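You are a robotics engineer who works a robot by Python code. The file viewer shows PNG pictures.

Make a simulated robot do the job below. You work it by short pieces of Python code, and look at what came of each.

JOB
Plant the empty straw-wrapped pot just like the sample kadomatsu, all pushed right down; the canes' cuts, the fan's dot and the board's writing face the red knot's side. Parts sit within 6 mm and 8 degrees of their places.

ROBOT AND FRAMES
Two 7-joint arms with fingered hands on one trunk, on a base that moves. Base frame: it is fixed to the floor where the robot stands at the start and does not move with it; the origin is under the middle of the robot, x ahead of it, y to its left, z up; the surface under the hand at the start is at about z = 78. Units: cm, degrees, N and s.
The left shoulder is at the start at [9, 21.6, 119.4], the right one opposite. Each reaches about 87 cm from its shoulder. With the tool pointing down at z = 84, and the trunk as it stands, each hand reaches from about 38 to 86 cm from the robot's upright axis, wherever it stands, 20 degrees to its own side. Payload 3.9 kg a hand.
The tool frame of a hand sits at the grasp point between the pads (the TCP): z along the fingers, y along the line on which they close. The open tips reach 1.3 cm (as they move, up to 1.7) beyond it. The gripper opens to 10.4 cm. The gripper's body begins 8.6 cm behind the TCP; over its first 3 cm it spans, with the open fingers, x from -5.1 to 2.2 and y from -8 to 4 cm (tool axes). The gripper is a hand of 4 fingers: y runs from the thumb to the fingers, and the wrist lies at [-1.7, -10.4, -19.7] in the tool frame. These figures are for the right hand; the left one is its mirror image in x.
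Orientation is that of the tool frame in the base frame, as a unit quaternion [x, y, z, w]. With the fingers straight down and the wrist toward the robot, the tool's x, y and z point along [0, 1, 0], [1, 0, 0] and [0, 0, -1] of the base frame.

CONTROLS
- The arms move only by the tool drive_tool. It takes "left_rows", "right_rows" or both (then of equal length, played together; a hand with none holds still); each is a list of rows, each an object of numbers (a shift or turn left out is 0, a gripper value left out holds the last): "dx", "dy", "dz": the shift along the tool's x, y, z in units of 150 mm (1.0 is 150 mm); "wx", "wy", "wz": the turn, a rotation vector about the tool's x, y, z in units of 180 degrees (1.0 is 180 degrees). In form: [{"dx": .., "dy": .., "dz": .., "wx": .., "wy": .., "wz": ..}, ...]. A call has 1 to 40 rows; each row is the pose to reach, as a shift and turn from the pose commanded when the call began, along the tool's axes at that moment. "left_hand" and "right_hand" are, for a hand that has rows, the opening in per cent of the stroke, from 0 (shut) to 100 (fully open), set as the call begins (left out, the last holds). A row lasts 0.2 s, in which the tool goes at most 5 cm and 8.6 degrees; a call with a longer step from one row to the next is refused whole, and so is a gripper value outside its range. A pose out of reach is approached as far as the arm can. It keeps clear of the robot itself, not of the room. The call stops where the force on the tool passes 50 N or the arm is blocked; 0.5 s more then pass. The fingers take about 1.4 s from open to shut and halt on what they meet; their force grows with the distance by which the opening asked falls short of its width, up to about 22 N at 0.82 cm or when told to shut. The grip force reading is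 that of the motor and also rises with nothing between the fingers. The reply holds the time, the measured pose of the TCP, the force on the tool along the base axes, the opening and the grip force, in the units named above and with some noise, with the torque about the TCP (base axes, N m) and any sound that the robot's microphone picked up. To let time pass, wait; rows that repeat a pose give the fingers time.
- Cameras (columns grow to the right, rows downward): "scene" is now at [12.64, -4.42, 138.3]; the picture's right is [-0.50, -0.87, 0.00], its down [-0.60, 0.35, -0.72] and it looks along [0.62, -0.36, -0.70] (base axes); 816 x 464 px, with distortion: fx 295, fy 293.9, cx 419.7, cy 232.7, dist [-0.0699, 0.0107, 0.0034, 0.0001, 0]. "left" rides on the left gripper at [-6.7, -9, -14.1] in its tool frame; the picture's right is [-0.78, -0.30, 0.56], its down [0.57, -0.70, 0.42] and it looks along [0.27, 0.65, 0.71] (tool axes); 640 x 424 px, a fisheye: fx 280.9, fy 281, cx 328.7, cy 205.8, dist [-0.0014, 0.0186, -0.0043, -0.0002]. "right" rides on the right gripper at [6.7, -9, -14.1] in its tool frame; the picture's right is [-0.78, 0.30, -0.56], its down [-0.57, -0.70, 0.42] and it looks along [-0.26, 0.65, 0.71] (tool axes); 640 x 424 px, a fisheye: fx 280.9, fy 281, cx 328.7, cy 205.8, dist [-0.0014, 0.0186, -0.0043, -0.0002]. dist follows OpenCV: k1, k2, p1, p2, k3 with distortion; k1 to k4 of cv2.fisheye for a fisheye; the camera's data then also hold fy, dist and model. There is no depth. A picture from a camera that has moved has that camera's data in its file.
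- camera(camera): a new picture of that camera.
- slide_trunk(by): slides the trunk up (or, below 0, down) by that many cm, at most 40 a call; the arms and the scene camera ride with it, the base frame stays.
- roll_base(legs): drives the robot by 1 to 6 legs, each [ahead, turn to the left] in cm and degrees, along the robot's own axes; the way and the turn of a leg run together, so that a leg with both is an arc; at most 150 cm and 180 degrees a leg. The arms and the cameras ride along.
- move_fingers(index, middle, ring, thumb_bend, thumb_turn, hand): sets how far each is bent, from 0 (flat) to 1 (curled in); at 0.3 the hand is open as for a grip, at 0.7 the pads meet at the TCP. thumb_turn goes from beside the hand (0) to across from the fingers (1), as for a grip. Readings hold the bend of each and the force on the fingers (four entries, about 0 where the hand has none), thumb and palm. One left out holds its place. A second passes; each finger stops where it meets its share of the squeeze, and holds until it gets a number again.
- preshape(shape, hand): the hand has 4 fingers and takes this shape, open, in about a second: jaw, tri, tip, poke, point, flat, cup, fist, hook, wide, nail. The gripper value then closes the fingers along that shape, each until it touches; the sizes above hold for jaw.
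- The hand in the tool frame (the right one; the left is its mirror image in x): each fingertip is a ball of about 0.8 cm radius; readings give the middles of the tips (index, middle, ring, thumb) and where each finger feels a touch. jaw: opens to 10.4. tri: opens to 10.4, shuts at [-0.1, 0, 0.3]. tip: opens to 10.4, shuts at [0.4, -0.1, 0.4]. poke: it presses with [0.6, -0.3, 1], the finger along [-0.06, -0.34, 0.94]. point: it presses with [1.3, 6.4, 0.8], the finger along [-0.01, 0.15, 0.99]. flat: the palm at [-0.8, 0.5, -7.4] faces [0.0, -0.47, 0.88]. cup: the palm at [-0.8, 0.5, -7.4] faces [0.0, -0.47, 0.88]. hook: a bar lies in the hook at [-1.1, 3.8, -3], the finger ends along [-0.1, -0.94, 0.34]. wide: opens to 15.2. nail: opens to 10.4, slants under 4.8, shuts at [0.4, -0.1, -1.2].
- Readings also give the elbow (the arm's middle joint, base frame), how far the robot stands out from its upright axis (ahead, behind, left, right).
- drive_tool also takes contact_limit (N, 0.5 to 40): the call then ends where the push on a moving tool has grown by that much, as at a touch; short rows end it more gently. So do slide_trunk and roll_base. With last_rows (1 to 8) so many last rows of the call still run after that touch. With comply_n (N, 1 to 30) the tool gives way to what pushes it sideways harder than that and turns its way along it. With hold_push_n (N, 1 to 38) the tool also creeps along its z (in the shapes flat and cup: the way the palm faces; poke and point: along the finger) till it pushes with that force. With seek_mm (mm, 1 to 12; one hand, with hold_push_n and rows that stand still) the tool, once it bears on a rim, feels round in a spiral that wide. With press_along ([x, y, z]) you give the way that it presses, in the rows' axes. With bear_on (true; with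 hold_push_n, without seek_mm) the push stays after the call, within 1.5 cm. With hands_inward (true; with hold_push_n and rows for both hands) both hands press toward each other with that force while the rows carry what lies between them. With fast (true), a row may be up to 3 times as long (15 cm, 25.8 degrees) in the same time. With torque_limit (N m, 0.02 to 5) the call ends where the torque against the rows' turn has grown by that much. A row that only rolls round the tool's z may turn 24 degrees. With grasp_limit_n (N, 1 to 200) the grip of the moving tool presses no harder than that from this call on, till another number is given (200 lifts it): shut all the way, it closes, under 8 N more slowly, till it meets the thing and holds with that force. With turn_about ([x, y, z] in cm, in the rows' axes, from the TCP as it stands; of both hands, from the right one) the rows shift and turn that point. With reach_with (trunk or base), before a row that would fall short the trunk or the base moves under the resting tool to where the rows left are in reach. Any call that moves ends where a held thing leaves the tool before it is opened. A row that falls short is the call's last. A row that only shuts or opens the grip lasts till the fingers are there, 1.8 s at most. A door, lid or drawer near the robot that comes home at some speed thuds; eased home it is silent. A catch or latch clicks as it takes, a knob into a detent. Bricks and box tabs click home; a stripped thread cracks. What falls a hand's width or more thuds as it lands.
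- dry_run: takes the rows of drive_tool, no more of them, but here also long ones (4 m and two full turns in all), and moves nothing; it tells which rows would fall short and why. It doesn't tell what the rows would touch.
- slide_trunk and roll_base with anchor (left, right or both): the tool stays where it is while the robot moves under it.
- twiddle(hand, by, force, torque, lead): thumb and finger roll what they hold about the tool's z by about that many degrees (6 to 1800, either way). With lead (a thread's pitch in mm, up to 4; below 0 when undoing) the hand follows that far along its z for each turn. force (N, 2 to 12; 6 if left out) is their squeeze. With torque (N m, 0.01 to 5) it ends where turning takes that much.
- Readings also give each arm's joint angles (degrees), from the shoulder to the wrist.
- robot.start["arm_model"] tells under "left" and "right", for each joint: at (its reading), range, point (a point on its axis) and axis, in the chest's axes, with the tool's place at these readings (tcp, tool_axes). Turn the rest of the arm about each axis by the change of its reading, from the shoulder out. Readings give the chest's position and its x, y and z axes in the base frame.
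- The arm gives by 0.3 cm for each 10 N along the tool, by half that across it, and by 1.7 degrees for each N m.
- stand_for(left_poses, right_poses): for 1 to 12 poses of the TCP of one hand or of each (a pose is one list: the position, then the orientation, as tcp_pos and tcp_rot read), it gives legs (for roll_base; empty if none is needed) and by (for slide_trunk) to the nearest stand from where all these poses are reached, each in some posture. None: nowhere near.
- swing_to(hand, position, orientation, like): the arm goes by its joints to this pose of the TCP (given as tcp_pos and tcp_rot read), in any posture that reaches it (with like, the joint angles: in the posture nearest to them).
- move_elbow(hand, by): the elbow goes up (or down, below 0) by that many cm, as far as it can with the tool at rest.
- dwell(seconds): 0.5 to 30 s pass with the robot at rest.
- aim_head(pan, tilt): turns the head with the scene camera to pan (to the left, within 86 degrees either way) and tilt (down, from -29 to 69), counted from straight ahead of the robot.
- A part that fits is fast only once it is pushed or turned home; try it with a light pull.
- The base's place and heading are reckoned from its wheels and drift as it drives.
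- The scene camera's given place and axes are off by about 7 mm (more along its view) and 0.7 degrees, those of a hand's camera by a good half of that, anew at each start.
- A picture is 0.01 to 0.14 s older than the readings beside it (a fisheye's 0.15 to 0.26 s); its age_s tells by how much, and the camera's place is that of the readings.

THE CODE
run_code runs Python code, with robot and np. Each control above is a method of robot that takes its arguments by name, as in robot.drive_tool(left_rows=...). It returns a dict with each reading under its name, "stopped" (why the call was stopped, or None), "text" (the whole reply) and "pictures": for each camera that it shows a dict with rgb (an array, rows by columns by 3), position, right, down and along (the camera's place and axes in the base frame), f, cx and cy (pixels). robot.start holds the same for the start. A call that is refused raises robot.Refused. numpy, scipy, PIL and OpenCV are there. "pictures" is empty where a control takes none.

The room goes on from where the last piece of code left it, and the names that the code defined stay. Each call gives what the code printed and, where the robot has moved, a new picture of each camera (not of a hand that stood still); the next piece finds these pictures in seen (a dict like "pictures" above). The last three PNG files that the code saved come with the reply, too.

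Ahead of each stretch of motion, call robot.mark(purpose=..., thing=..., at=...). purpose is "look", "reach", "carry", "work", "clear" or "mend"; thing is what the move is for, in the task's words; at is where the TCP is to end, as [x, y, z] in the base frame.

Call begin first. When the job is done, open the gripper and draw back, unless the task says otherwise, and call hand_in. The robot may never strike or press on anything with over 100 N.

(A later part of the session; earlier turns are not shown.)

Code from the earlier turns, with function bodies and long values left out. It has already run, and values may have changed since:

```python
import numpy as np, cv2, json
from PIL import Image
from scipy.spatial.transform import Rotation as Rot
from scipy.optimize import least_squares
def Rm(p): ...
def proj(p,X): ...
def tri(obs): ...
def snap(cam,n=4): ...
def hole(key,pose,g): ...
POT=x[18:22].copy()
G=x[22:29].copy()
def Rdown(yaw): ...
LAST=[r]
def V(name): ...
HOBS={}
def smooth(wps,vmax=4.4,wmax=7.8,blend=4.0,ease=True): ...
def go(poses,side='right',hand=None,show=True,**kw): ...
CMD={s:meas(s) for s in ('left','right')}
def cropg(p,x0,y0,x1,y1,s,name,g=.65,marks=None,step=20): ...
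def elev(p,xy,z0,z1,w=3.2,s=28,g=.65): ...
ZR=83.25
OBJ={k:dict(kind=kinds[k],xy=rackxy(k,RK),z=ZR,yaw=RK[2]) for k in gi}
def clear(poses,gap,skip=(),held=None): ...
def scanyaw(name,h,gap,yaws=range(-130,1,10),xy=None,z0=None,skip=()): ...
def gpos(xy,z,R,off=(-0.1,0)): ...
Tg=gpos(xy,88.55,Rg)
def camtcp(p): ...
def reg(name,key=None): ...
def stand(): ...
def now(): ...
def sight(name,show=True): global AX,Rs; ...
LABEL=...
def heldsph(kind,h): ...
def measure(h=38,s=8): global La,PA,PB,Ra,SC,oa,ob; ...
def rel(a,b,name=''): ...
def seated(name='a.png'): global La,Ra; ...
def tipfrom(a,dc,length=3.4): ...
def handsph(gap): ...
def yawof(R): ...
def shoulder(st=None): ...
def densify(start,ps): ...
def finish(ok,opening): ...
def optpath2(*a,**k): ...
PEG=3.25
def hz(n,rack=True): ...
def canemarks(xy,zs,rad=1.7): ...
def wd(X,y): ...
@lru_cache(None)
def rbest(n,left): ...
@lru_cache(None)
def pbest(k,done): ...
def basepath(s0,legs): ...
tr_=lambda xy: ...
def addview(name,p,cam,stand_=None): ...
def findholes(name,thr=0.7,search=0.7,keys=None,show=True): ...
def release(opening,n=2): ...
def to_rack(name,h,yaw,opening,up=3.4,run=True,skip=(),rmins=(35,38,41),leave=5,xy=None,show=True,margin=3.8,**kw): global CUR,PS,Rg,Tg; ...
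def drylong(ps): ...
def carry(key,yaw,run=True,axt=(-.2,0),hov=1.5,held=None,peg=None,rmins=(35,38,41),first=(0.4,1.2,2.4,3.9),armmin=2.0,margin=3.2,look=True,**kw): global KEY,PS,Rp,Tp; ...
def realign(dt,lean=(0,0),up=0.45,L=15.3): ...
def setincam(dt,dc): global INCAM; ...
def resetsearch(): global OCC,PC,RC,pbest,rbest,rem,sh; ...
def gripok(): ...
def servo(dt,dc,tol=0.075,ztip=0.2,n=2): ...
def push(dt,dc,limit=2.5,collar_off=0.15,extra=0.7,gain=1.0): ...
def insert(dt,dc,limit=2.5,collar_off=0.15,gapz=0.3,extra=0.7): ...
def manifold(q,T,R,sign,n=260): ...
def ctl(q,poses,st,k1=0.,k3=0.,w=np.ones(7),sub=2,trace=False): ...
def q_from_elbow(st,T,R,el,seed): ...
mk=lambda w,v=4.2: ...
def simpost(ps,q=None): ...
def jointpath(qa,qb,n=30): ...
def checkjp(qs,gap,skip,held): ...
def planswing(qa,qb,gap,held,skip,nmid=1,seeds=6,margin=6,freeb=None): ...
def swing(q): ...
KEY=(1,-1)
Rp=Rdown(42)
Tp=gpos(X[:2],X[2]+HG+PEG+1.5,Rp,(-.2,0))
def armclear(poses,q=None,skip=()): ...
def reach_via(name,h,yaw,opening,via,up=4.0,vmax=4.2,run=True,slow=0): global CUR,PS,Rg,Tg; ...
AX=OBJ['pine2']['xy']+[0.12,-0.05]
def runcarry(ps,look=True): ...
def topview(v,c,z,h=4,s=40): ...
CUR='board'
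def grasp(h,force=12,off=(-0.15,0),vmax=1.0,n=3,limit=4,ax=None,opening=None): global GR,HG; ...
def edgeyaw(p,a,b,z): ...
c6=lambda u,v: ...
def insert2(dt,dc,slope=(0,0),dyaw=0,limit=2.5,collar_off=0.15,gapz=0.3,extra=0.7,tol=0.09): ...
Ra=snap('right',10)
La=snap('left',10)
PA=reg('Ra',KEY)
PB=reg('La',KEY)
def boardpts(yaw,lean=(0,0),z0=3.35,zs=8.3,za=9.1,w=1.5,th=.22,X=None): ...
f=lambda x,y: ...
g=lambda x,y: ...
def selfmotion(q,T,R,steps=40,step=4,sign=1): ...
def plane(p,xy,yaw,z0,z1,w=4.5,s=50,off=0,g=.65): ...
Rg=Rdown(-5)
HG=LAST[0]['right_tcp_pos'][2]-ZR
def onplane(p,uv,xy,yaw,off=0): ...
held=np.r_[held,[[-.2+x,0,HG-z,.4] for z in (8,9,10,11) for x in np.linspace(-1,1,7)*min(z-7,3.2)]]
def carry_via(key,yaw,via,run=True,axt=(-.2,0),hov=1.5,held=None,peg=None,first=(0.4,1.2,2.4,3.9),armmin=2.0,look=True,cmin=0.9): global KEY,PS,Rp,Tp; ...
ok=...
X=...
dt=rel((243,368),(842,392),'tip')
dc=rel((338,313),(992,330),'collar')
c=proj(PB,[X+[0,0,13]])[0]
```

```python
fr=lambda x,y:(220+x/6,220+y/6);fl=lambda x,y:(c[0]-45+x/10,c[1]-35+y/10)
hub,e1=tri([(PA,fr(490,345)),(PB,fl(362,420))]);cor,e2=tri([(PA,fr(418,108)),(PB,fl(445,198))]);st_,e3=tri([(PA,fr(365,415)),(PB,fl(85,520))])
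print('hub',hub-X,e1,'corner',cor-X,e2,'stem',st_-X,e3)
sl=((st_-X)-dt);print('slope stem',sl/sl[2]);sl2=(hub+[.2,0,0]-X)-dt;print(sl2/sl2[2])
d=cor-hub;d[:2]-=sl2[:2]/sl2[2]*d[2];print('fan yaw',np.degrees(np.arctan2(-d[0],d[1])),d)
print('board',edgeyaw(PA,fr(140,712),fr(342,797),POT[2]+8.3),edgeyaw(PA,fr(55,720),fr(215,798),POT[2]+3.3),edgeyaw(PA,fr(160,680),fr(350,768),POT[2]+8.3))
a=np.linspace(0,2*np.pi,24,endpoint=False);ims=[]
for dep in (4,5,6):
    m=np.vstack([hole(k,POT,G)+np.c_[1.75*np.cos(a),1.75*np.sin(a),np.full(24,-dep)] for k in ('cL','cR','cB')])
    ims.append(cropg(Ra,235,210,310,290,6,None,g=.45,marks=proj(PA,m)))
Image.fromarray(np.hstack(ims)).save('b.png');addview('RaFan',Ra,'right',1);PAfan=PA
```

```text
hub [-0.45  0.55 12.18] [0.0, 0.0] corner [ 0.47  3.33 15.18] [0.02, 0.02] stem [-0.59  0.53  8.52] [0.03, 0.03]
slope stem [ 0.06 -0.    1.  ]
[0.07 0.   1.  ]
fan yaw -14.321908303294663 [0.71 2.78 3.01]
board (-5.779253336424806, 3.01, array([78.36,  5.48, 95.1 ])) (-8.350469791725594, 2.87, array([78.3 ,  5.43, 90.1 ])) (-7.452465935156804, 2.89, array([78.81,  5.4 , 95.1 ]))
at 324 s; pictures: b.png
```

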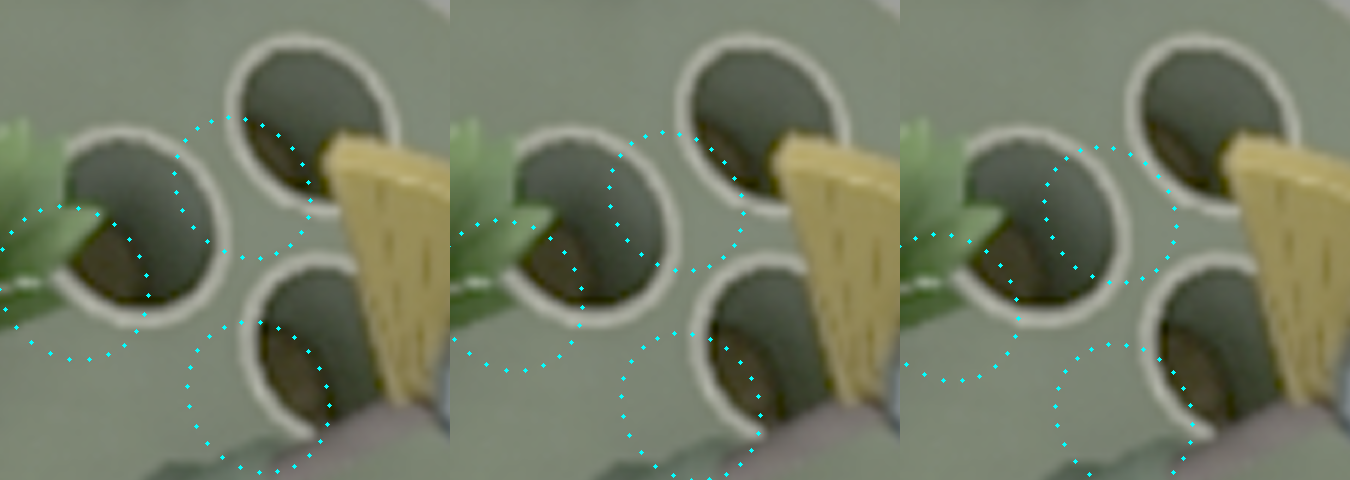

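```python
sl=np.array([0.063,0.0])
def fanpt(yaw,side,t,hub=hub):
    a=np.radians(yaw);ey=np.array([-np.sin(a),np.cos(a),0]);ez=np.r_[sl,1];ez/=np.linalg.norm(ez)
    return hub+t*(side*ey*0.69+ez*0.724)
for side,uv in ((1,fl(445,198)),(-1,fl(540,425))):
    s=least_squares(lambda q:proj(PB,[fanpt(q[0],side,q[1])])[0]-uv,[-10,3]);print(side,s.x)
print(yawof(now()[1]),yawof(camtcp(PA)[1]) if False else '')
```

```text
1 [-14.86   4.18]
-1 [-18.87   1.79]
-10.01193977210173
at 324 s; pictures: none, as the robot has not moved
```

```python
dt=np.array([-0.97,0.54,1.68]);dc=np.array([-0.76,0.54,5.0])
ok=insert2(dt,dc,slope=(0.062,0),dyaw=5.5);print(ok,LAST[0]['right_tcp_pos'][2]-POT[2],HG)
measure(h=30,s=10)
cropg(Ra,240,210,350,320,7,'b.png');c=proj(PB,[X+[0,0,9]])[0];print(c);cropg(La,c[0]-45,c[1]-35,c[0]+45,c[1]+35,10,'c.png')
```

```text
second look: tip [-0.06  0.03  0.63] collar [-0.05  0.04  3.96] 6
  step: tip [0.03 0.06 0.24]
stopped [84.34, 4.46, 97.01] F=[-0.3, 0.6, -0.6] M=[0.01, -0.02, 0.02] gap=0.19 ff=[4.2, 3.1, 0.0, 0.1, 7.2, 0.0] | tip [ 0.03  0.04 -3.2 ] collar [0.03 0.05 0.12]
True 10.208456750836646 10.079999999999998
holes seen 3 6
[563.47 163.16]
at 329 s; pictures: scene, right, a.png, b.png, c.png
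```

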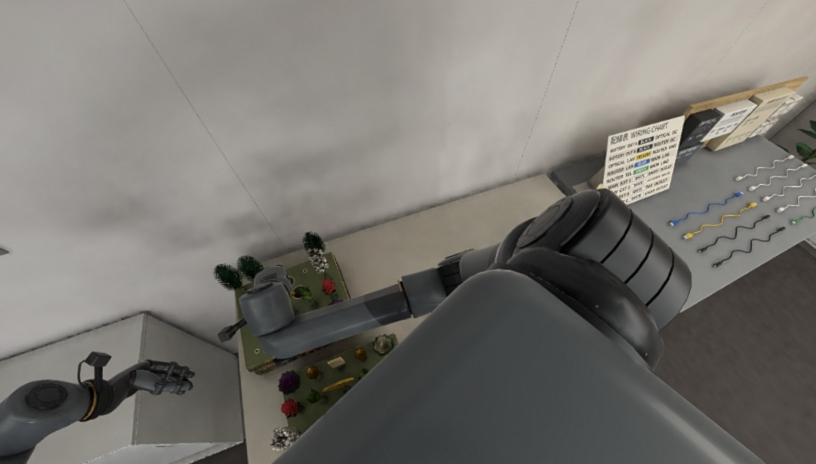

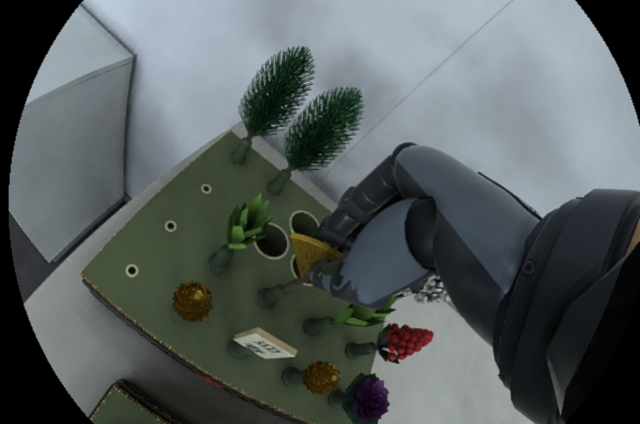

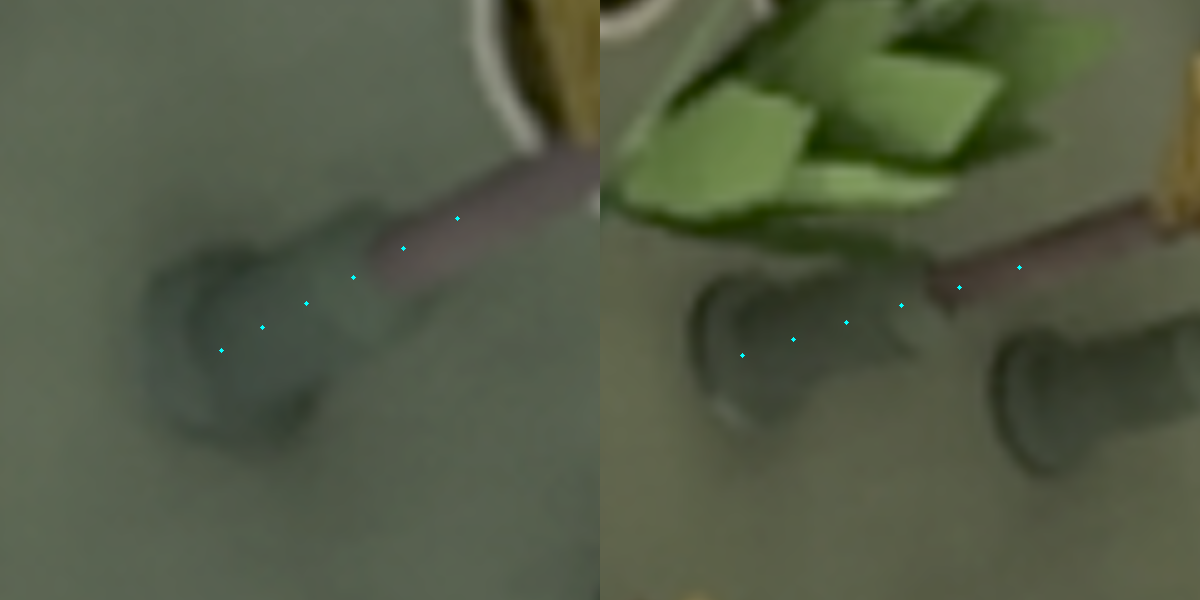

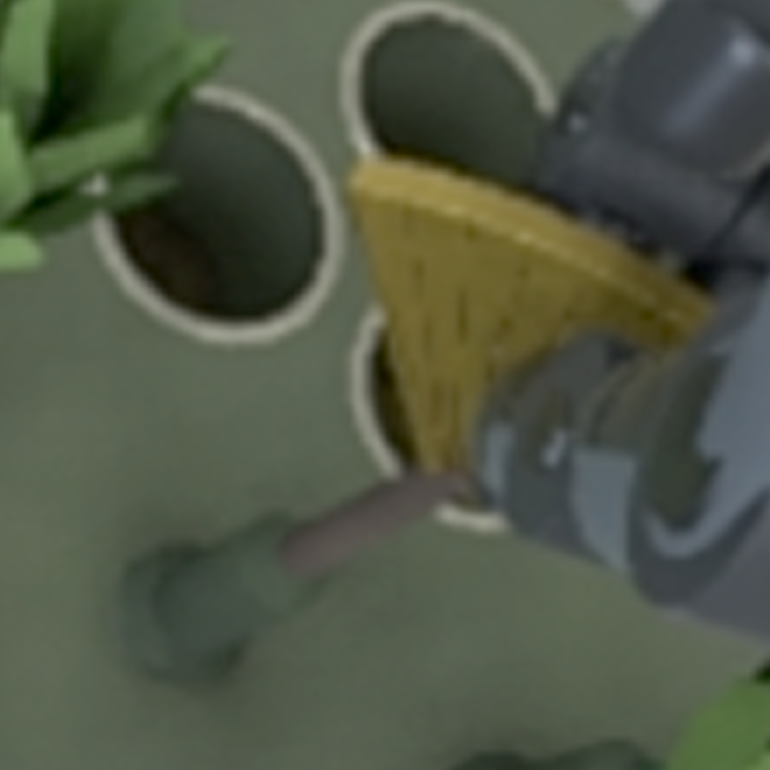

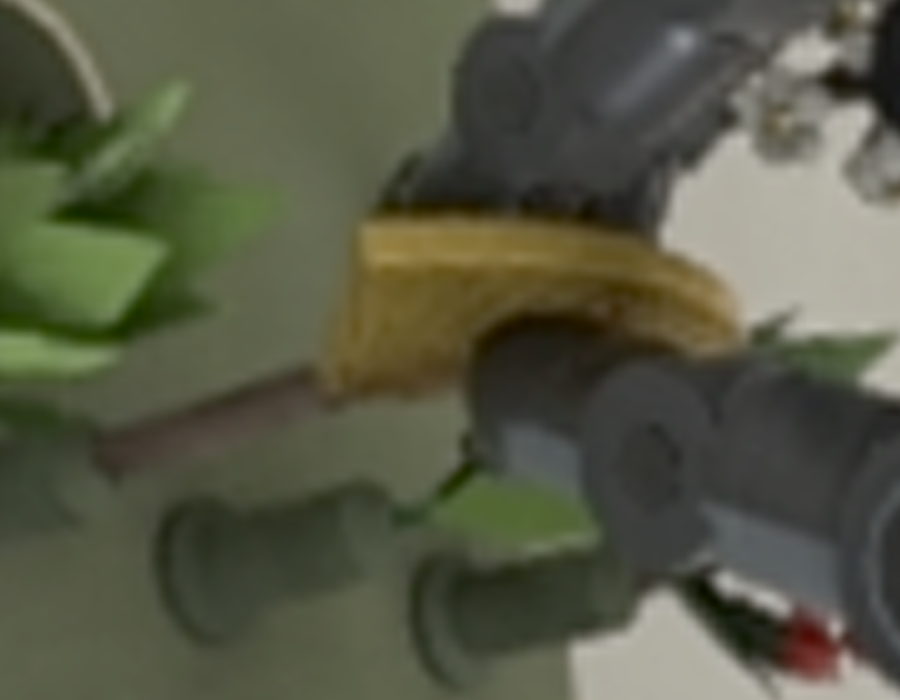

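```python
fr=lambda x,y:(240+x/7,210+y/7);fl=lambda x,y:(c[0]-45+x/10,c[1]-35+y/10)
hub,e1=tri([(PA,fr(435,472)),(PB,fl(335,398))]);cor,e2=tri([(PA,fr(350,192)),(PB,fl(360,265))]);st_,e3=tri([(PA,fr(285,560)),(PB,fl(100,458))])
print('hub',hub-X,e1,'corner',cor-X,e2,'stem',st_-X,e3)
s_=(st_-X);s_=s_[:2]/(s_[2]+2);d=cor-hub;d[:2]-=s_*d[2];yf=np.degrees(np.arctan2(-d[0],d[1]));print(s_,'fan yaw',yf)
if abs(yf+8.8)<3.5:
    release(24);seated()
    PA=reg('Ra',KEY);PB=reg('La',KEY);cropg(Ra,240,210,350,320,7,'b.png');cropg(La,c[0]-45,c[1]-35,c[0]+45,c[1]+35,10,'c.png')
```

```text
hub [-0.12  0.07  7.38] [0.0, 0.0] corner [ 0.45  2.89 10.27] [0.02, 0.02] stem [ 0.   -0.04  3.51] [0.07, 0.07]
[ 0.   -0.01] fan yaw -11.118489510758497
open 2.56 [0.0, -0.5, 0.4]
at 331 s; pictures: scene, right, a.png, b.png, c.png
```

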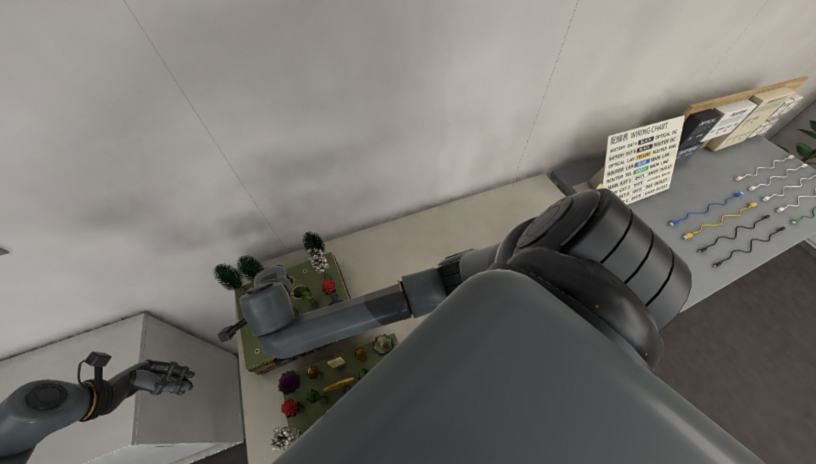

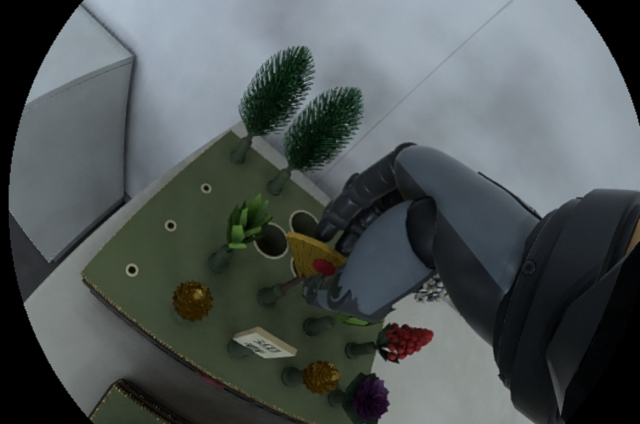

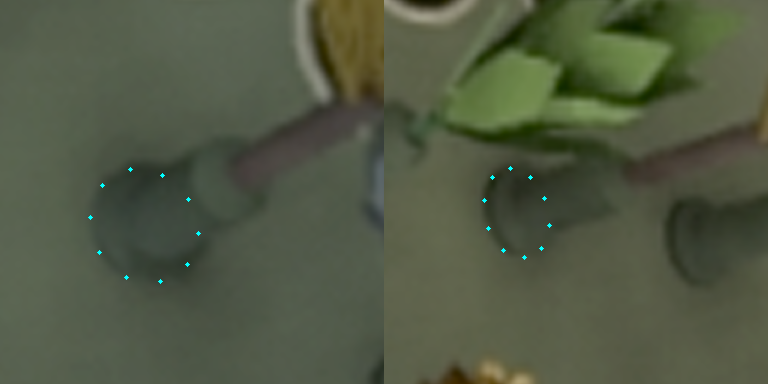

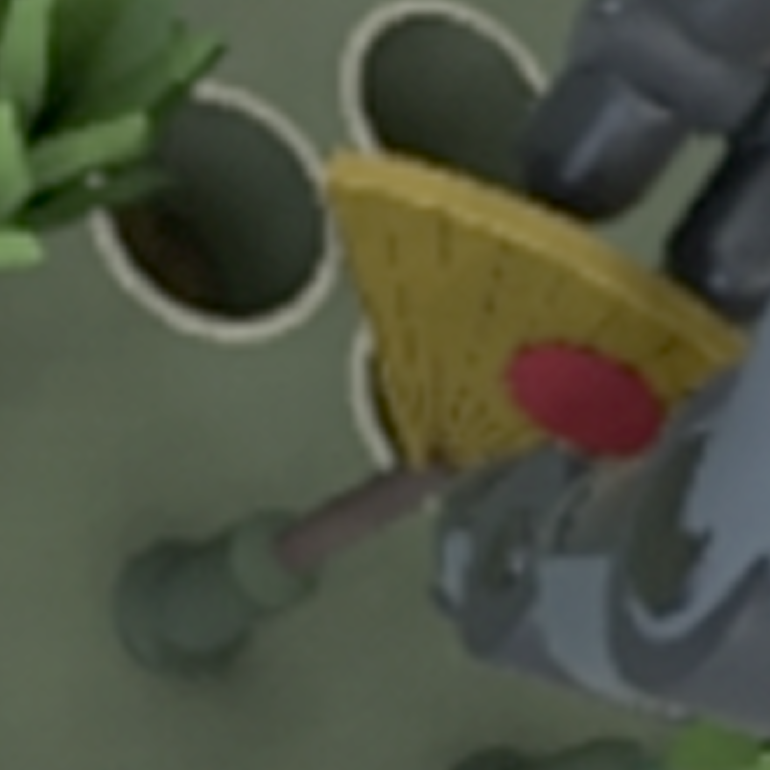

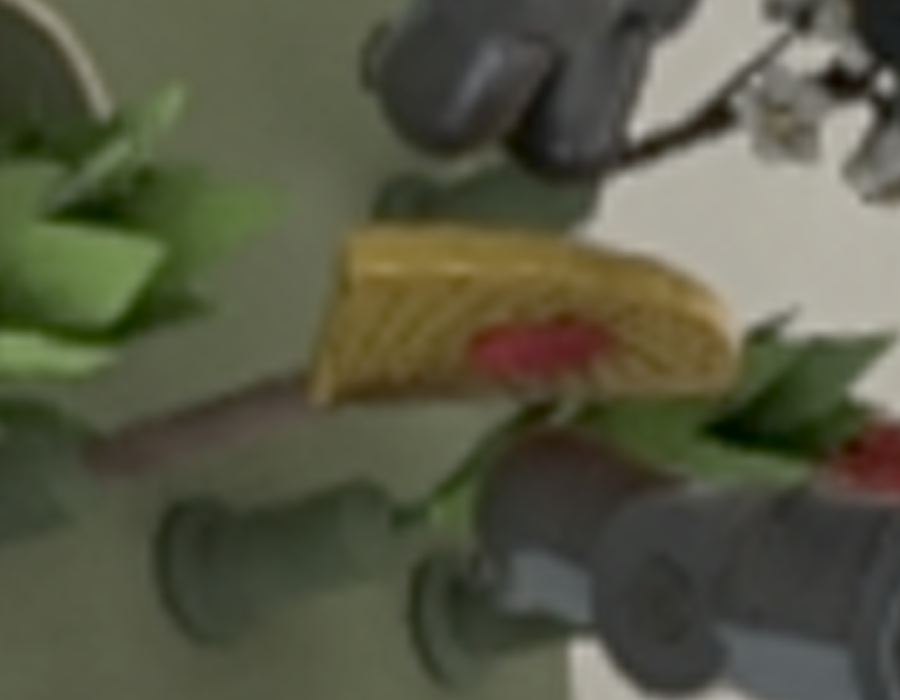

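```python
print('fan',edgeyaw(PB,fl(347,275),fl(722,388),POT[2]+10.3))
cor,e2=tri([(PA,fr(330,185)),(PB,fl(347,275))]);hub,e1=tri([(PA,fr(422,470)),(PB,fl(320,402))]);d=cor-hub;print(hub-X,cor-X,np.degrees(np.arctan2(-d[0],d[1])))
r=LAST[0];Tl=np.array(r['left_tcp_pos']);Rl=Rot.from_quat(r['left_tcp_rot']).as_matrix();print(Tl,Rl.round(2))
SL=handsph(1.6).copy();SL[:,0]*=-1;SLw=np.c_[SL[:,:3]@Rl.T+Tl,SL[:,3]];print(SLw.min(0),SLw.max(0))
def leftgap(poses,gap):
    S=handsph(gap);b=99
    for T,R in poses:
        P=S[:,:3]@R.T+T;b=min(b,(np.linalg.norm(P[:,None]-SLw[None,:,:3],axis=2)-S[:,3:4]-SLw[None,:,3]).min())
    return round(float(b),1)
print('rack');scanyaw('white',4.8,5.8,yaws=range(-130,31,10))
X2=hole((0,2),POT,G);print(X2)
for yaw in range(-30,121,10):
    ps=[(np.r_[X2[:2],X2[2]+4.8+dz],Rdown(yaw)) for dz in (0,2,4,6,10,15)];print(yaw,clear(ps,5.8,('white',))[:2],leftgap(ps,5.8),round(np.linalg.norm(ps[0][0]+Rdown(yaw)@[-1.7,-10.4,-19.7]-shoulder(None)),1))
for yaw in range(-130,31,20): print(yaw,round(np.linalg.norm(np.r_[OBJ['white']['xy'],ZR+4.8]+Rdown(yaw)@[-1.7,-10.4,-19.7]-shoulder(None)),1))
```

```text
fan (-8.490017899705073, 6.45, array([83.95,  4.5 , 97.1 ]))
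[-0.13  0.13  7.23] [ 0.36  3.07 10.25] -9.382945209150103
[77.58 28.42 96.55] [[-0.48  0.79 -0.38]
 [ 0.79  0.2  -0.58]
 [-0.38 -0.58 -0.72]]
[76.07 27.92 94.84  0.8 ] [ 83.54  39.19 116.07   4.3 ]
rack
-130 (2.56, 'berry2', 0, [0.0, -3.9, -1.8])
-120 (2.99, 'berry2', 0, [0.0, -3.9, -1.8])
-110 (3.54, 'berry2', 0, [0.0, -3.9, -1.8])
-100 (3.82, 'yellow', 1, [1.0, 3.7, 0.4])
-90 (3.16, 'yellow', 1, [1.0, 3.7, 0.4])
-80 (2.5, 'yellow', 1, [1.0, 3.7, 0.4])
-70 (1.81, 'yellow', 0, [1.1, 4.1, -1.3])
-60 (1.1, 'yellow', 0, [1.1, 4.1, -1.7])
-50 (0.44, 'yellow', 0, [1.1, 4.1, -1.7])
-40 (-0.06, 'yellow', 0, [1.1, 4.1, -1.3])
-30 (-0.32, 'yellow', 0, [1.1, 4.0, -0.9])
-20 (-0.25, 'yellow', 0, [1.1, 4.1, -1.3])
-10 (-0.83, 'yellow', 0, [-1.1, 5.6, -3.3])
0 (-0.81, 'yellow', 0, [-1.1, 5.3, -3.7])
10 (-0.86, 'yellow', 0, [-1.1, 5.3, -2.4])
20 (-0.23, 'yellow', 0, [-1.1, 5.0, -1.6])
30 (0.09, 'yellow', 0, [-3.3, 2.7, -3.5])
[80.3  16.45 86.8 ]
-30 (0.53, 'sasa1') 0.7 61.8
-20 (1.29, 'sasa1') 2.7 60.3
-10 (1.38, 'sasa1') 4.8 58.9
0 (1.32, 'sasa1') 6.8 57.7
10 (1.54, 'sasa1') 8.7 56.7
20 (2.02, 'sasa1') 8.2 55.9
30 (2.21, 'gold2') 7.6 55.5
40 (1.55, 'gold2') 6.9 55.4
50 (0.92, 'gold2') 6.4 55.5
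60 (0.36, 'gold2') 5.9 56.0
70 (-0.1, 'gold2') 5.6 56.8
80 (-0.3, 'gold2') 5.3 57.9
90 (-0.17, 'gold2') 4.7 59.1
100 (0.23, 'gold2') 4.3 60.6
110 (0.78, 'gold2') 4.2 62.1
120 (1.4, 'gold2') 4.4 63.7
-130 61.0
-110 60.2
-90 60.7
-70 62.3
-50 64.8
-30 67.8
-10 70.9
10 73.8
30 76.1
at 331 s; pictures: none, as the robot has not moved
```

```python
print(LAST[0]['right_joint angles'])
def trinfo(ps,q=None):
    tr=ctl(LAST[0]['right_joint angles'] if q is None else q,ps,stand(),0,0,sub=1,trace=True);Qs=np.array([t[0] for t in tr]);print('   min',Qs.min(0).round(),'max',Qs.max(0).round(),'err',round(max(t[1] for t in tr),2));return Qs[-1]
for rm in (35,39):
    to_rack('white',4.8,-80,56,leave=6,up=3.5,run=False,rmins=(rm,));trinfo(PS+[(Tg,Rg)])
```

```text
[21.4, 15.8, -61.2, 89.2, -14.3, -77.9, 84.4]
   posture q2max 45 q6max -28 end [-35, 28, 53, 51, 42, -28, 13]
[[84.0, 4.0, 105.0, -5.0], [90.0, -22.0, 115.0, -25.0], [82.0, -50.0, 116.0, -45.0], [57.0, -75.0, 116.0, -63.0], [35.0, -83.0, 96.0, -80.0]]
37 rows; every row is in reach | leave (1.2, 'board') | way (2.8, 'yellow', 98) | grip (2.4, 'yellow') | arm (9.0, 'scL', 0)
   min [ -47.   16.  -61.   51.  -14. -100.   13.] max [ 23.  45.  57. 128.  42. -28.  84.] err 0.01
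   posture q2max 48 q6max -30 end [-33, 27, 57, 51, 41, -30, 10]
[[84.0, 4.0, 105.0, -5.0], [94.0, -24.0, 116.0, -25.0], [86.0, -54.0, 119.0, -44.0], [58.0, -75.0, 117.0, -62.0], [35.0, -83.0, 96.0, -80.0]]
38 rows; every row is in reach | leave (1.2, 'board') | way (2.8, 'yellow', 101) | grip (2.4, 'yellow') | arm (9.0, 'scL', 0)
   min [-43.  16. -61.  51. -14. -97.  10.] max [ 23.  48.  60. 121.  41. -30.  84.] err 0.01
at 331 s; pictures: scene
```

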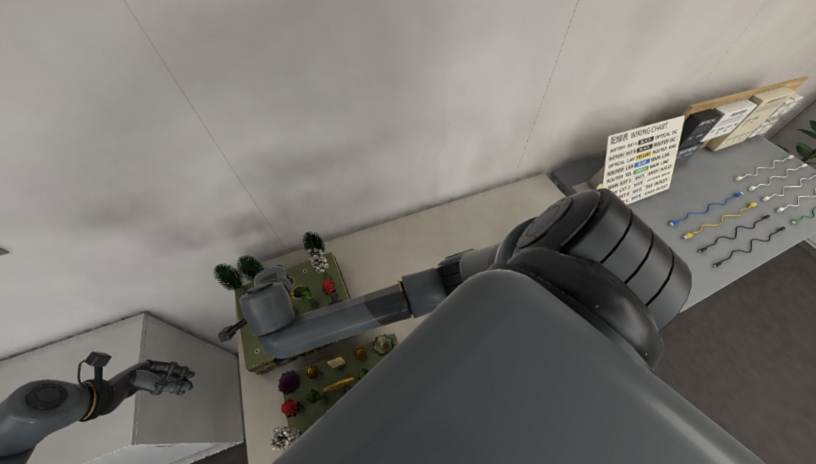

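```python
via=[((0,0,105),0),((87,-20,112),-15),((78,-46,112),-32),((52,-63,111),-55),((35.2,-82.5,99),-80)]
reach_via('white',4.8,-80,56,via,up=3.5,run=False)
ok=reach_via('white',4.8,-80,56,via,up=3.5,run=True);print(ok,LAST[0]['right_joint angles'])
if ok: addview('RsW',Rs,'right',1)
```

```text
posture q2max 50 q6max -24 end [-39, 31, 43, 52, 46, -24, 21]
35 rows; every row is in reach | leave (1.2, 'board') | way (2.15, 'plumW', 7) (2.15, 'plumW', 7) | grip (2.4, 'yellow') | arm (9.0, 'scL', 0)
   posture q2max 50 q6max -24 end [-39, 31, 43, 52, 46, -24, 21]
35 rows; every row is in reach | leave (1.2, 'board') | way (2.15, 'plumW', 7) (2.15, 'plumW', 7) | grip (2.4, 'yellow') | arm (9.0, 'scL', 0)
t=338.6 stop=None pos=[34.97, -83.43, 91.65] F=[0.2, -0.8, 0.3] M=[-0.04, 0.02, 0.03] gap=5.76 ff=[0.1, 0.1, 0.1, 0.0, 0.1, 0.1]
collar [ 35.17 -83.5 ] vs model [ 0.34 -0.02] fit 0.025 cam tcp [ 35.09 -83.44  91.48]
True [-38.6, 25.1, 55.2, 62.0, 38.9, -33.9, 16.9]
at 339 s; pictures: scene, right, a.png
```

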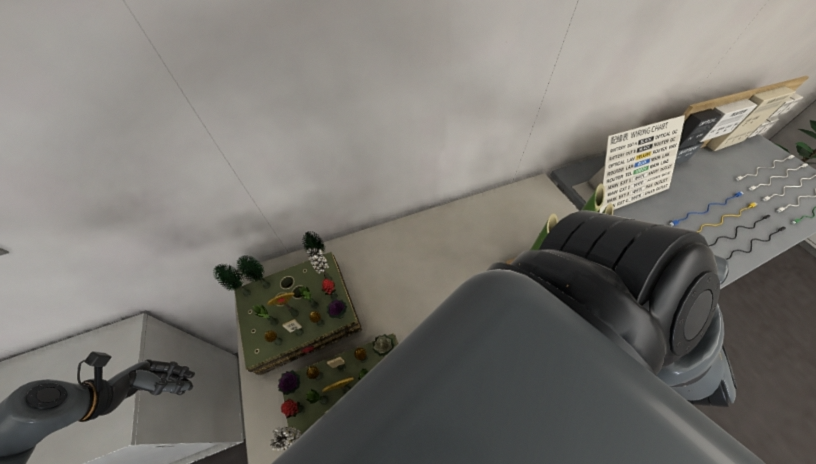

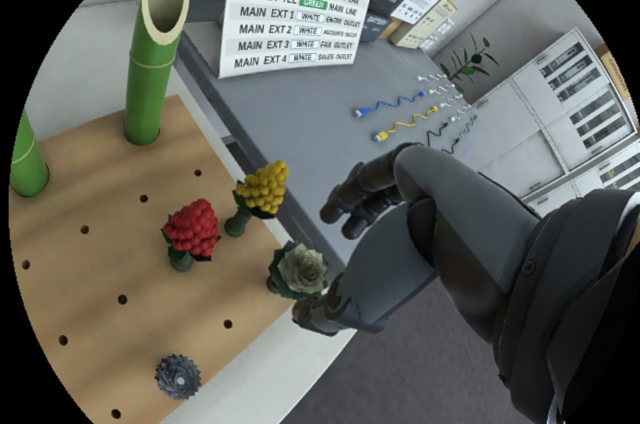

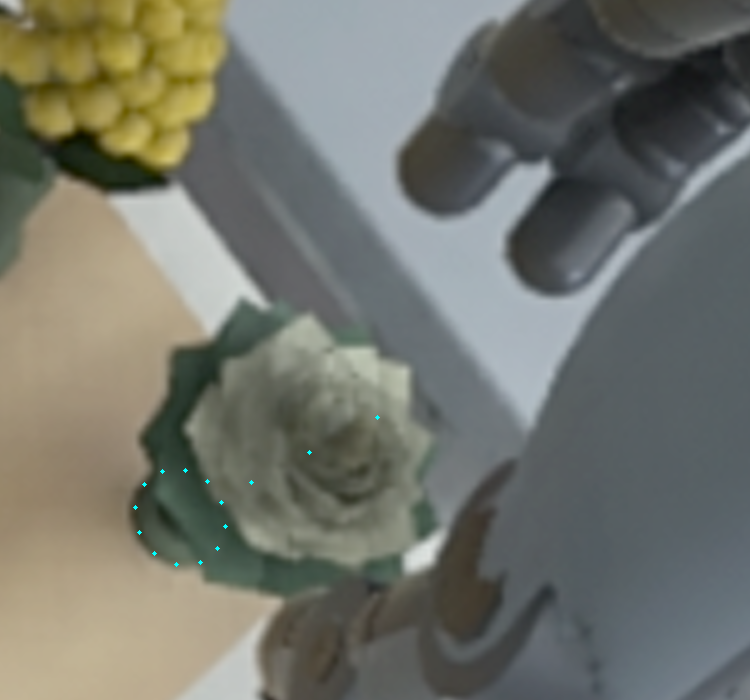

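```python
ok=grasp(4.8,force=12,ax=(AX+OBJ['white']['xy'])/2,n=4,limit=3);print(ok,gripok())
HG=LAST[0]['right_tcp_pos'][2]-ZR;print(HG,LAST[0]['right_joint angles'])
for via in ([99,(46,-64,107,-50),(56,-48,109,-15),(74,-32,109,5),(80,-5,109,15),103],[100,(45,-65,108,-50),(58,-51,112,-20),(77,-36,112,0),(81,-5,110,15),105]):
    carry_via((0,2),25,via,run=False,hov=1.5)
```

```text
t=340.5 stop=None pos=[35.08, -83.55, 88.33] F=[-0.2, 0.3, 0.6] M=[0.03, 0.01, 0.04] gap=5.76 ff=[0.0, 0.1, 0.0, 0.1, 0.1, 0.0]
t=342.2 stop=None pos=[35.06, -83.52, 88.38] F=[0.3, -0.4, 1.4] M=[0.0, 0.01, 0.0] gap=4.02 ff=[5.1, 5.6, 0.0, 0.1, 11.3, 0.0] mean [0.14, -0.04, 0.46]
tips [[0.84, 2.8, 0.37], [-1.1, 2.85, 0.44], [-2.98, -0.75, -6.05], [0.0, -2.98, 0.33]] touch [[0.72, 2.26, 0.57], [-1.04, 2.28, 0.48], None, [-0.05, -2.35, 0.39]]
True True
5.1299999999999955 [-34.6, 28.1, 53.3, 51.9, 41.7, -28.6, 12.9]
   posture q2max 27 q6max -29 end [12, -12, -45, 66, -25, -53, 44]
[37] rows; right hand would fall short: row 23, 24, 25, 26, 27, 28, 29, 30, 31, 32, 33, 34, 35, 36, 37, 38 (row 23: the arm would meet the robot's body; short by 2.8 cm and 2.0 degrees; another posture of the arm reaches the last p | way (1.35, 'pine1', 31, [-0.2, 0.0, 8.4]) mid (1.35, 'pine1', 22, [-0.2, 0.0, 8.4]) | seat (2.53, 'sasa1') | arm (4.4, 'scL', 41, [61.0, -2.0, 112.0])
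   posture q2max 28 q6max -29 end [20, -3, -57, 69, -15, -56, 56]
[39] rows; right hand would fall short: row 24, 25, 26, 27, 28, 29, 30, 31, 32, 33, 34, 35, 36, 37, 38, 39, 40 (row 24: the arm would meet the robot's body; short by 4.0 cm and 2.0 degrees; another posture of the arm reaches the la | way (2.82, 'yellow', 0, [-0.2, 0.0, 0.9]) mid (2.9, 'fan', 76, [-0.2, 0.0, 8.4]) | seat (2.53, 'sasa1') | arm (5.8, 's(2, -2)', 43, [66.0, 11.0, 108.0])
at 342 s; pictures: scene, right
```

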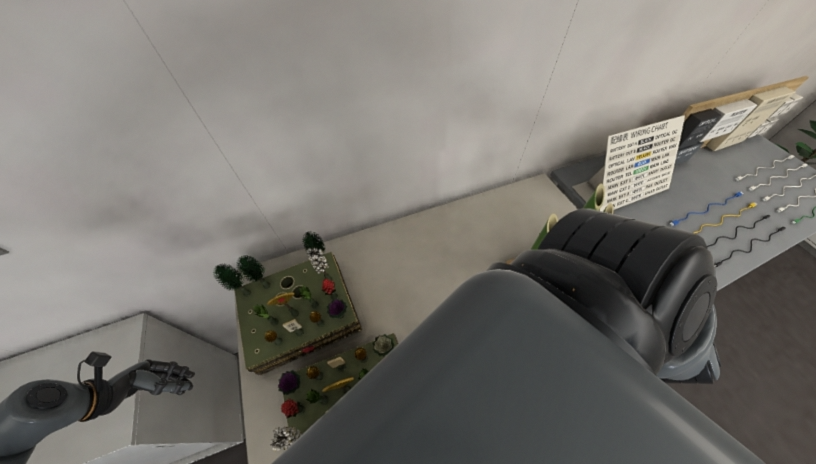

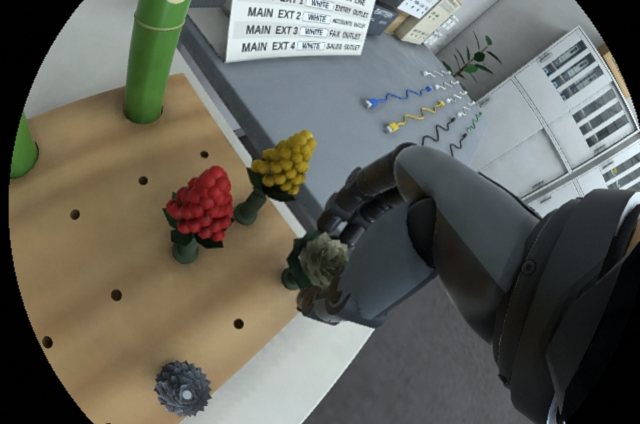

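```python
addview('RhW',snap('right',6),'right',1)
carry((0,2),25,run=False,hov=1.5,rmins=(35,39))
for via in ([100,(45,-65,110,-50),(62,-53,116,-20),(82,-38,116,5),(82,-5,112,15),105],[100,(45,-66,110,-40),(60,-54,115,0),(82,-38,115,25),(82,-5,111,25),105]):
    carry_via((0,2),25,via,run=False,hov=1.5)
```

```text
posture q2max 60 q6max -29 end [36, 8, -78, 73, 0, -58, 76]
[[35.0, -84.0, 102.0, -80.0], [60.0, -78.0, 117.0, -54.0], [86.0, -48.0, 119.0, -26.0], [90.0, -14.0, 119.0, -0.0], [80.0, 17.0, 106.0, 25.0]]
39 rows; every row is in reach | way (2.56, 'caneT', 28, [-0.2, 0.0, 5.1]) | seat (2.53, 'sasa1') | arm (6.1, 's(2, -2)', 43, [66.0, 10.0, 108.0])
   posture q2max 49 q6max -29 end [29, 4, -69, 71, -6, -58, 67]
[40] rows; right hand would fall short: row 23, 24, 25, 26, 27, 28, 29, 30, 31, 32, 33, 34, 35, 36, 37, 38, 39, 40 (row 23: the arm would meet the robot's body; short by 3.0 cm and 2.0 degrees; another posture of the arm reaches th | way (2.82, 'yellow', 0, [-0.2, 0.0, 0.9]) mid (2.94, 'fan', 80, [-0.2, 0.0, 8.4]) | seat (2.53, 'sasa1') | arm (5.9, 's(2, -2)', 44, [66.0, 11.0, 108.0])
   posture q2max 54 q6max -29 end [27, 3, -67, 71, -7, -58, 65]
[40] rows; every row is in reach | way (2.62, 'fan', 89, [-0.2, 0.0, 8.4]) mid (2.62, 'fan', 80, [-0.2, 0.0, 8.4]) | seat (2.53, 'sasa1') | arm (5.8, 'scL', 44, [63.0, 1.0, 111.0])
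at 342 s; pictures: scene
```

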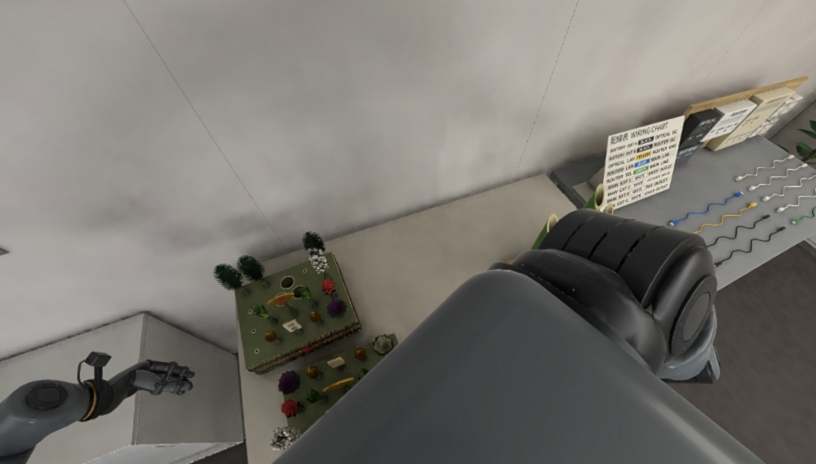

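```python
ok=carry_via((0,2),25,[100,(45,-66,110,-40),(60,-54,115,0),(82,-38,115,25),(82,-5,112,25),106],run=True,hov=1.5);print(ok)
```

```text
posture q2max 55 q6max -29 end [28, 4, -68, 71, -6, -58, 67]
[37] rows; every row is in reach | way (2.84, 'yellow', 0, [-0.2, 0.0, 0.9]) mid (3.24, 'fan', 72, [-0.2, 0.0, 8.4]) | seat (2.53, 'sasa1') | arm (5.8, 's(2, -2)', 41, [66.0, 11.0, 108.0])
t=350.2 stop=None pos=[80.16, 16.5, 96.93] F=[-0.2, -0.3, -0.6] M=[-0.01, 0.01, 0.02] gap=3.95 ff=[4.7, 5.1, 0.1, 0.1, 9.8, 0.0]
tips [[0.87, 2.73, 0.4], [-1.1, 2.85, 0.44], [-2.96, -0.49, -6.34], [-0.01, -2.9, 0.3]] q [30.4, 8.1, -68.2, 81.8, -2.6, -65.7, 65.4]
holes seen 2 3
True
at 350 s; pictures: scene, right, a.png
```

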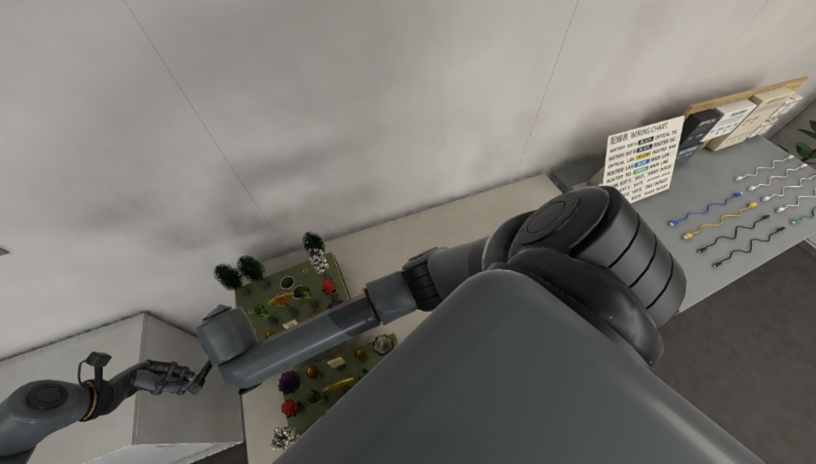

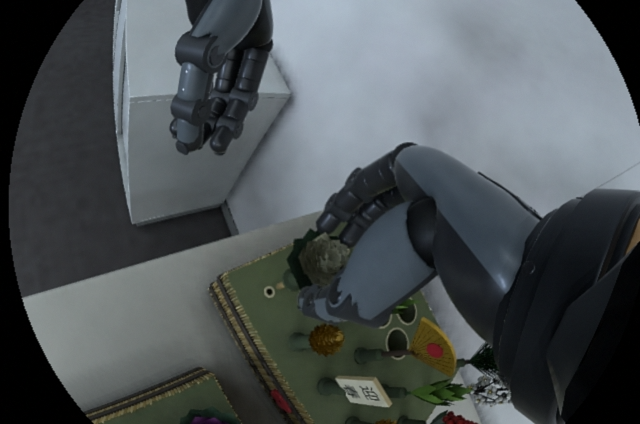

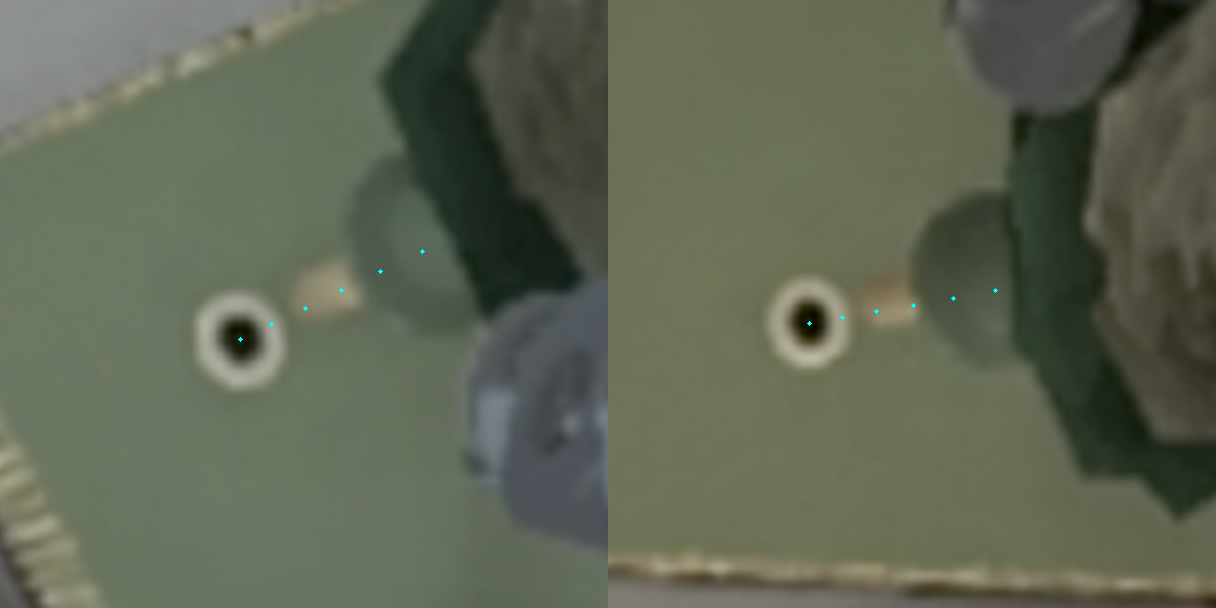

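```python
dt=rel((300,301),(868,307),'tip');dc=rel((430,243),(990,279),'collar');print(HOBS['Ra'].keys(),HOBS['La'].keys())
dt[:2]=dt[:2]*.6+dc[:2]*.4
def approach(dt,dc,slope=(0,0),dyaw=0,gapz=0.4,h=30,s=10):
    setincam(dt,dc);T,R=CMD['right'];X=hole(KEY,POT,G);tip=X+dt
    ax_=np.array([slope[0],slope[1],1.]);ax_/=np.linalg.norm(ax_);rv=np.cross(ax_,[0,0,1])+np.array([0,0,np.radians(dyaw)])
    def pose(u,dz):
        Q=Rot.from_rotvec(rv*u).as_matrix();return (tip+Q@(T-tip)-u*np.array([dt[0],dt[1],0])-[0,0,dz],Q@R)
    d0=max(0,dt[2]-gapz);T1=pose(1,0)[0]
    robot.mark(purpose='work',thing='push the '+LABEL[CUR]+' right down into its hole',at=[float(v) for v in T1-[0,0,dc[2]]])
    n=max(2,int(np.ceil(max(np.linalg.norm(T1-T)/0.5,np.degrees(np.linalg.norm(rv))/2.5))))
    go([pose(i/n,d0*.55*i/n) for i in range(1,n+1)]+[pose(1,d0*.85),pose(1,d0)],show=False)
    measure(h=h,s=s);out=[PA['position']+Rm(PA)@c-X for c in INCAM];print('tracked',out,list(HOBS['Ra']));return out
_reg=reg if '_reg' not in globals() else _reg
def reg(name,key=None):
    return _reg(name,key) if HOBS[name] else V(name)
dt2,dc2=approach(dt,dc)
```

```text
tip [0.05 0.08 1.91] [0.01, 0.01]
collar [0.14 0.02 4.97] [0.02, 0.02]
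dict_keys([(0, 2), 'cR']) dict_keys([(0, 2), (1, 2), (2, 2)])
holes seen 2 5
tracked [array([0.02, 0.02, 0.42]), array([ 0.07, -0.01,  3.48])] [(0, 2), 'cR']
at 351 s; pictures: scene, right, a.png
```

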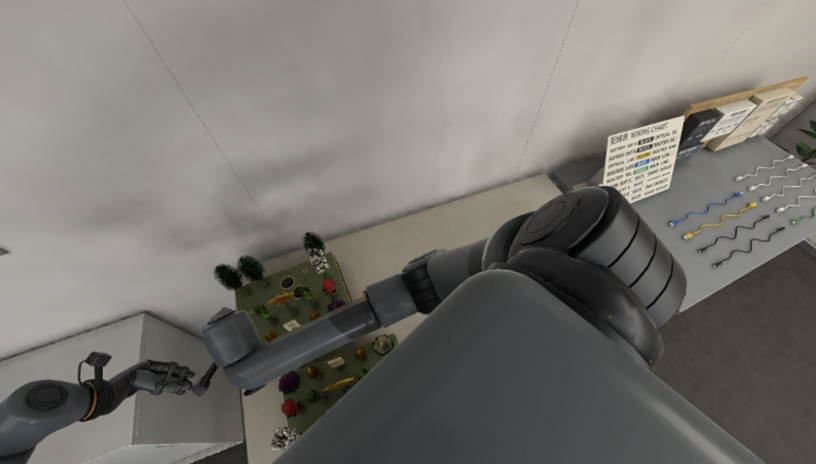

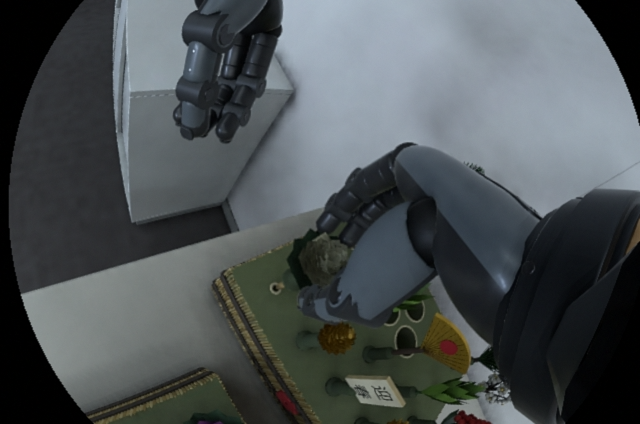

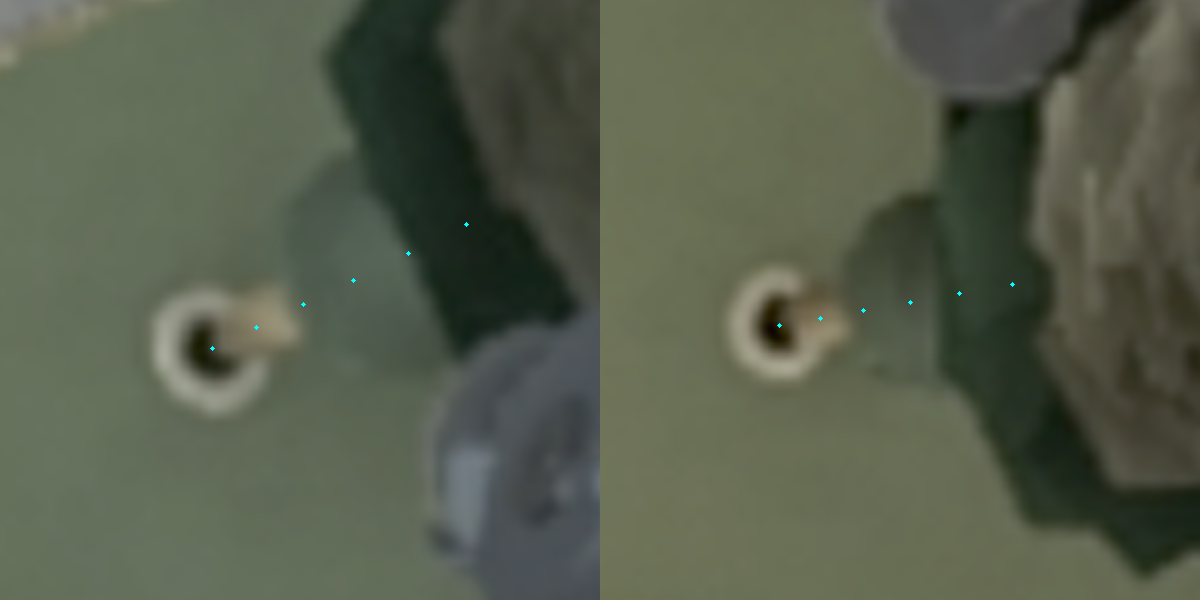

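```python
ok=push(dt2,dc2);print(ok,LAST[0]['right_tcp_pos'][2]-POT[2],HG)
finish(ok or abs(LAST[0]['right_tcp_pos'][2]-POT[2]-HG)<0.25,58)
```

```text
stopped [80.03, 16.68, 92.1] F=[-0.3, -1.3, 0.8] M=[-0.08, 0.02, -0.01] gap=3.95 ff=[5.1, 5.2, 0.0, 0.0, 10.4, 0.1] | tip [-0.15  0.03 -3.08] collar [-0.09  0.01 -0.02]
True 5.298456750836635 5.1299999999999955
open 5.94 [-0.6, 0.5, -0.2]
at 356 s; pictures: scene, right, a.png
```

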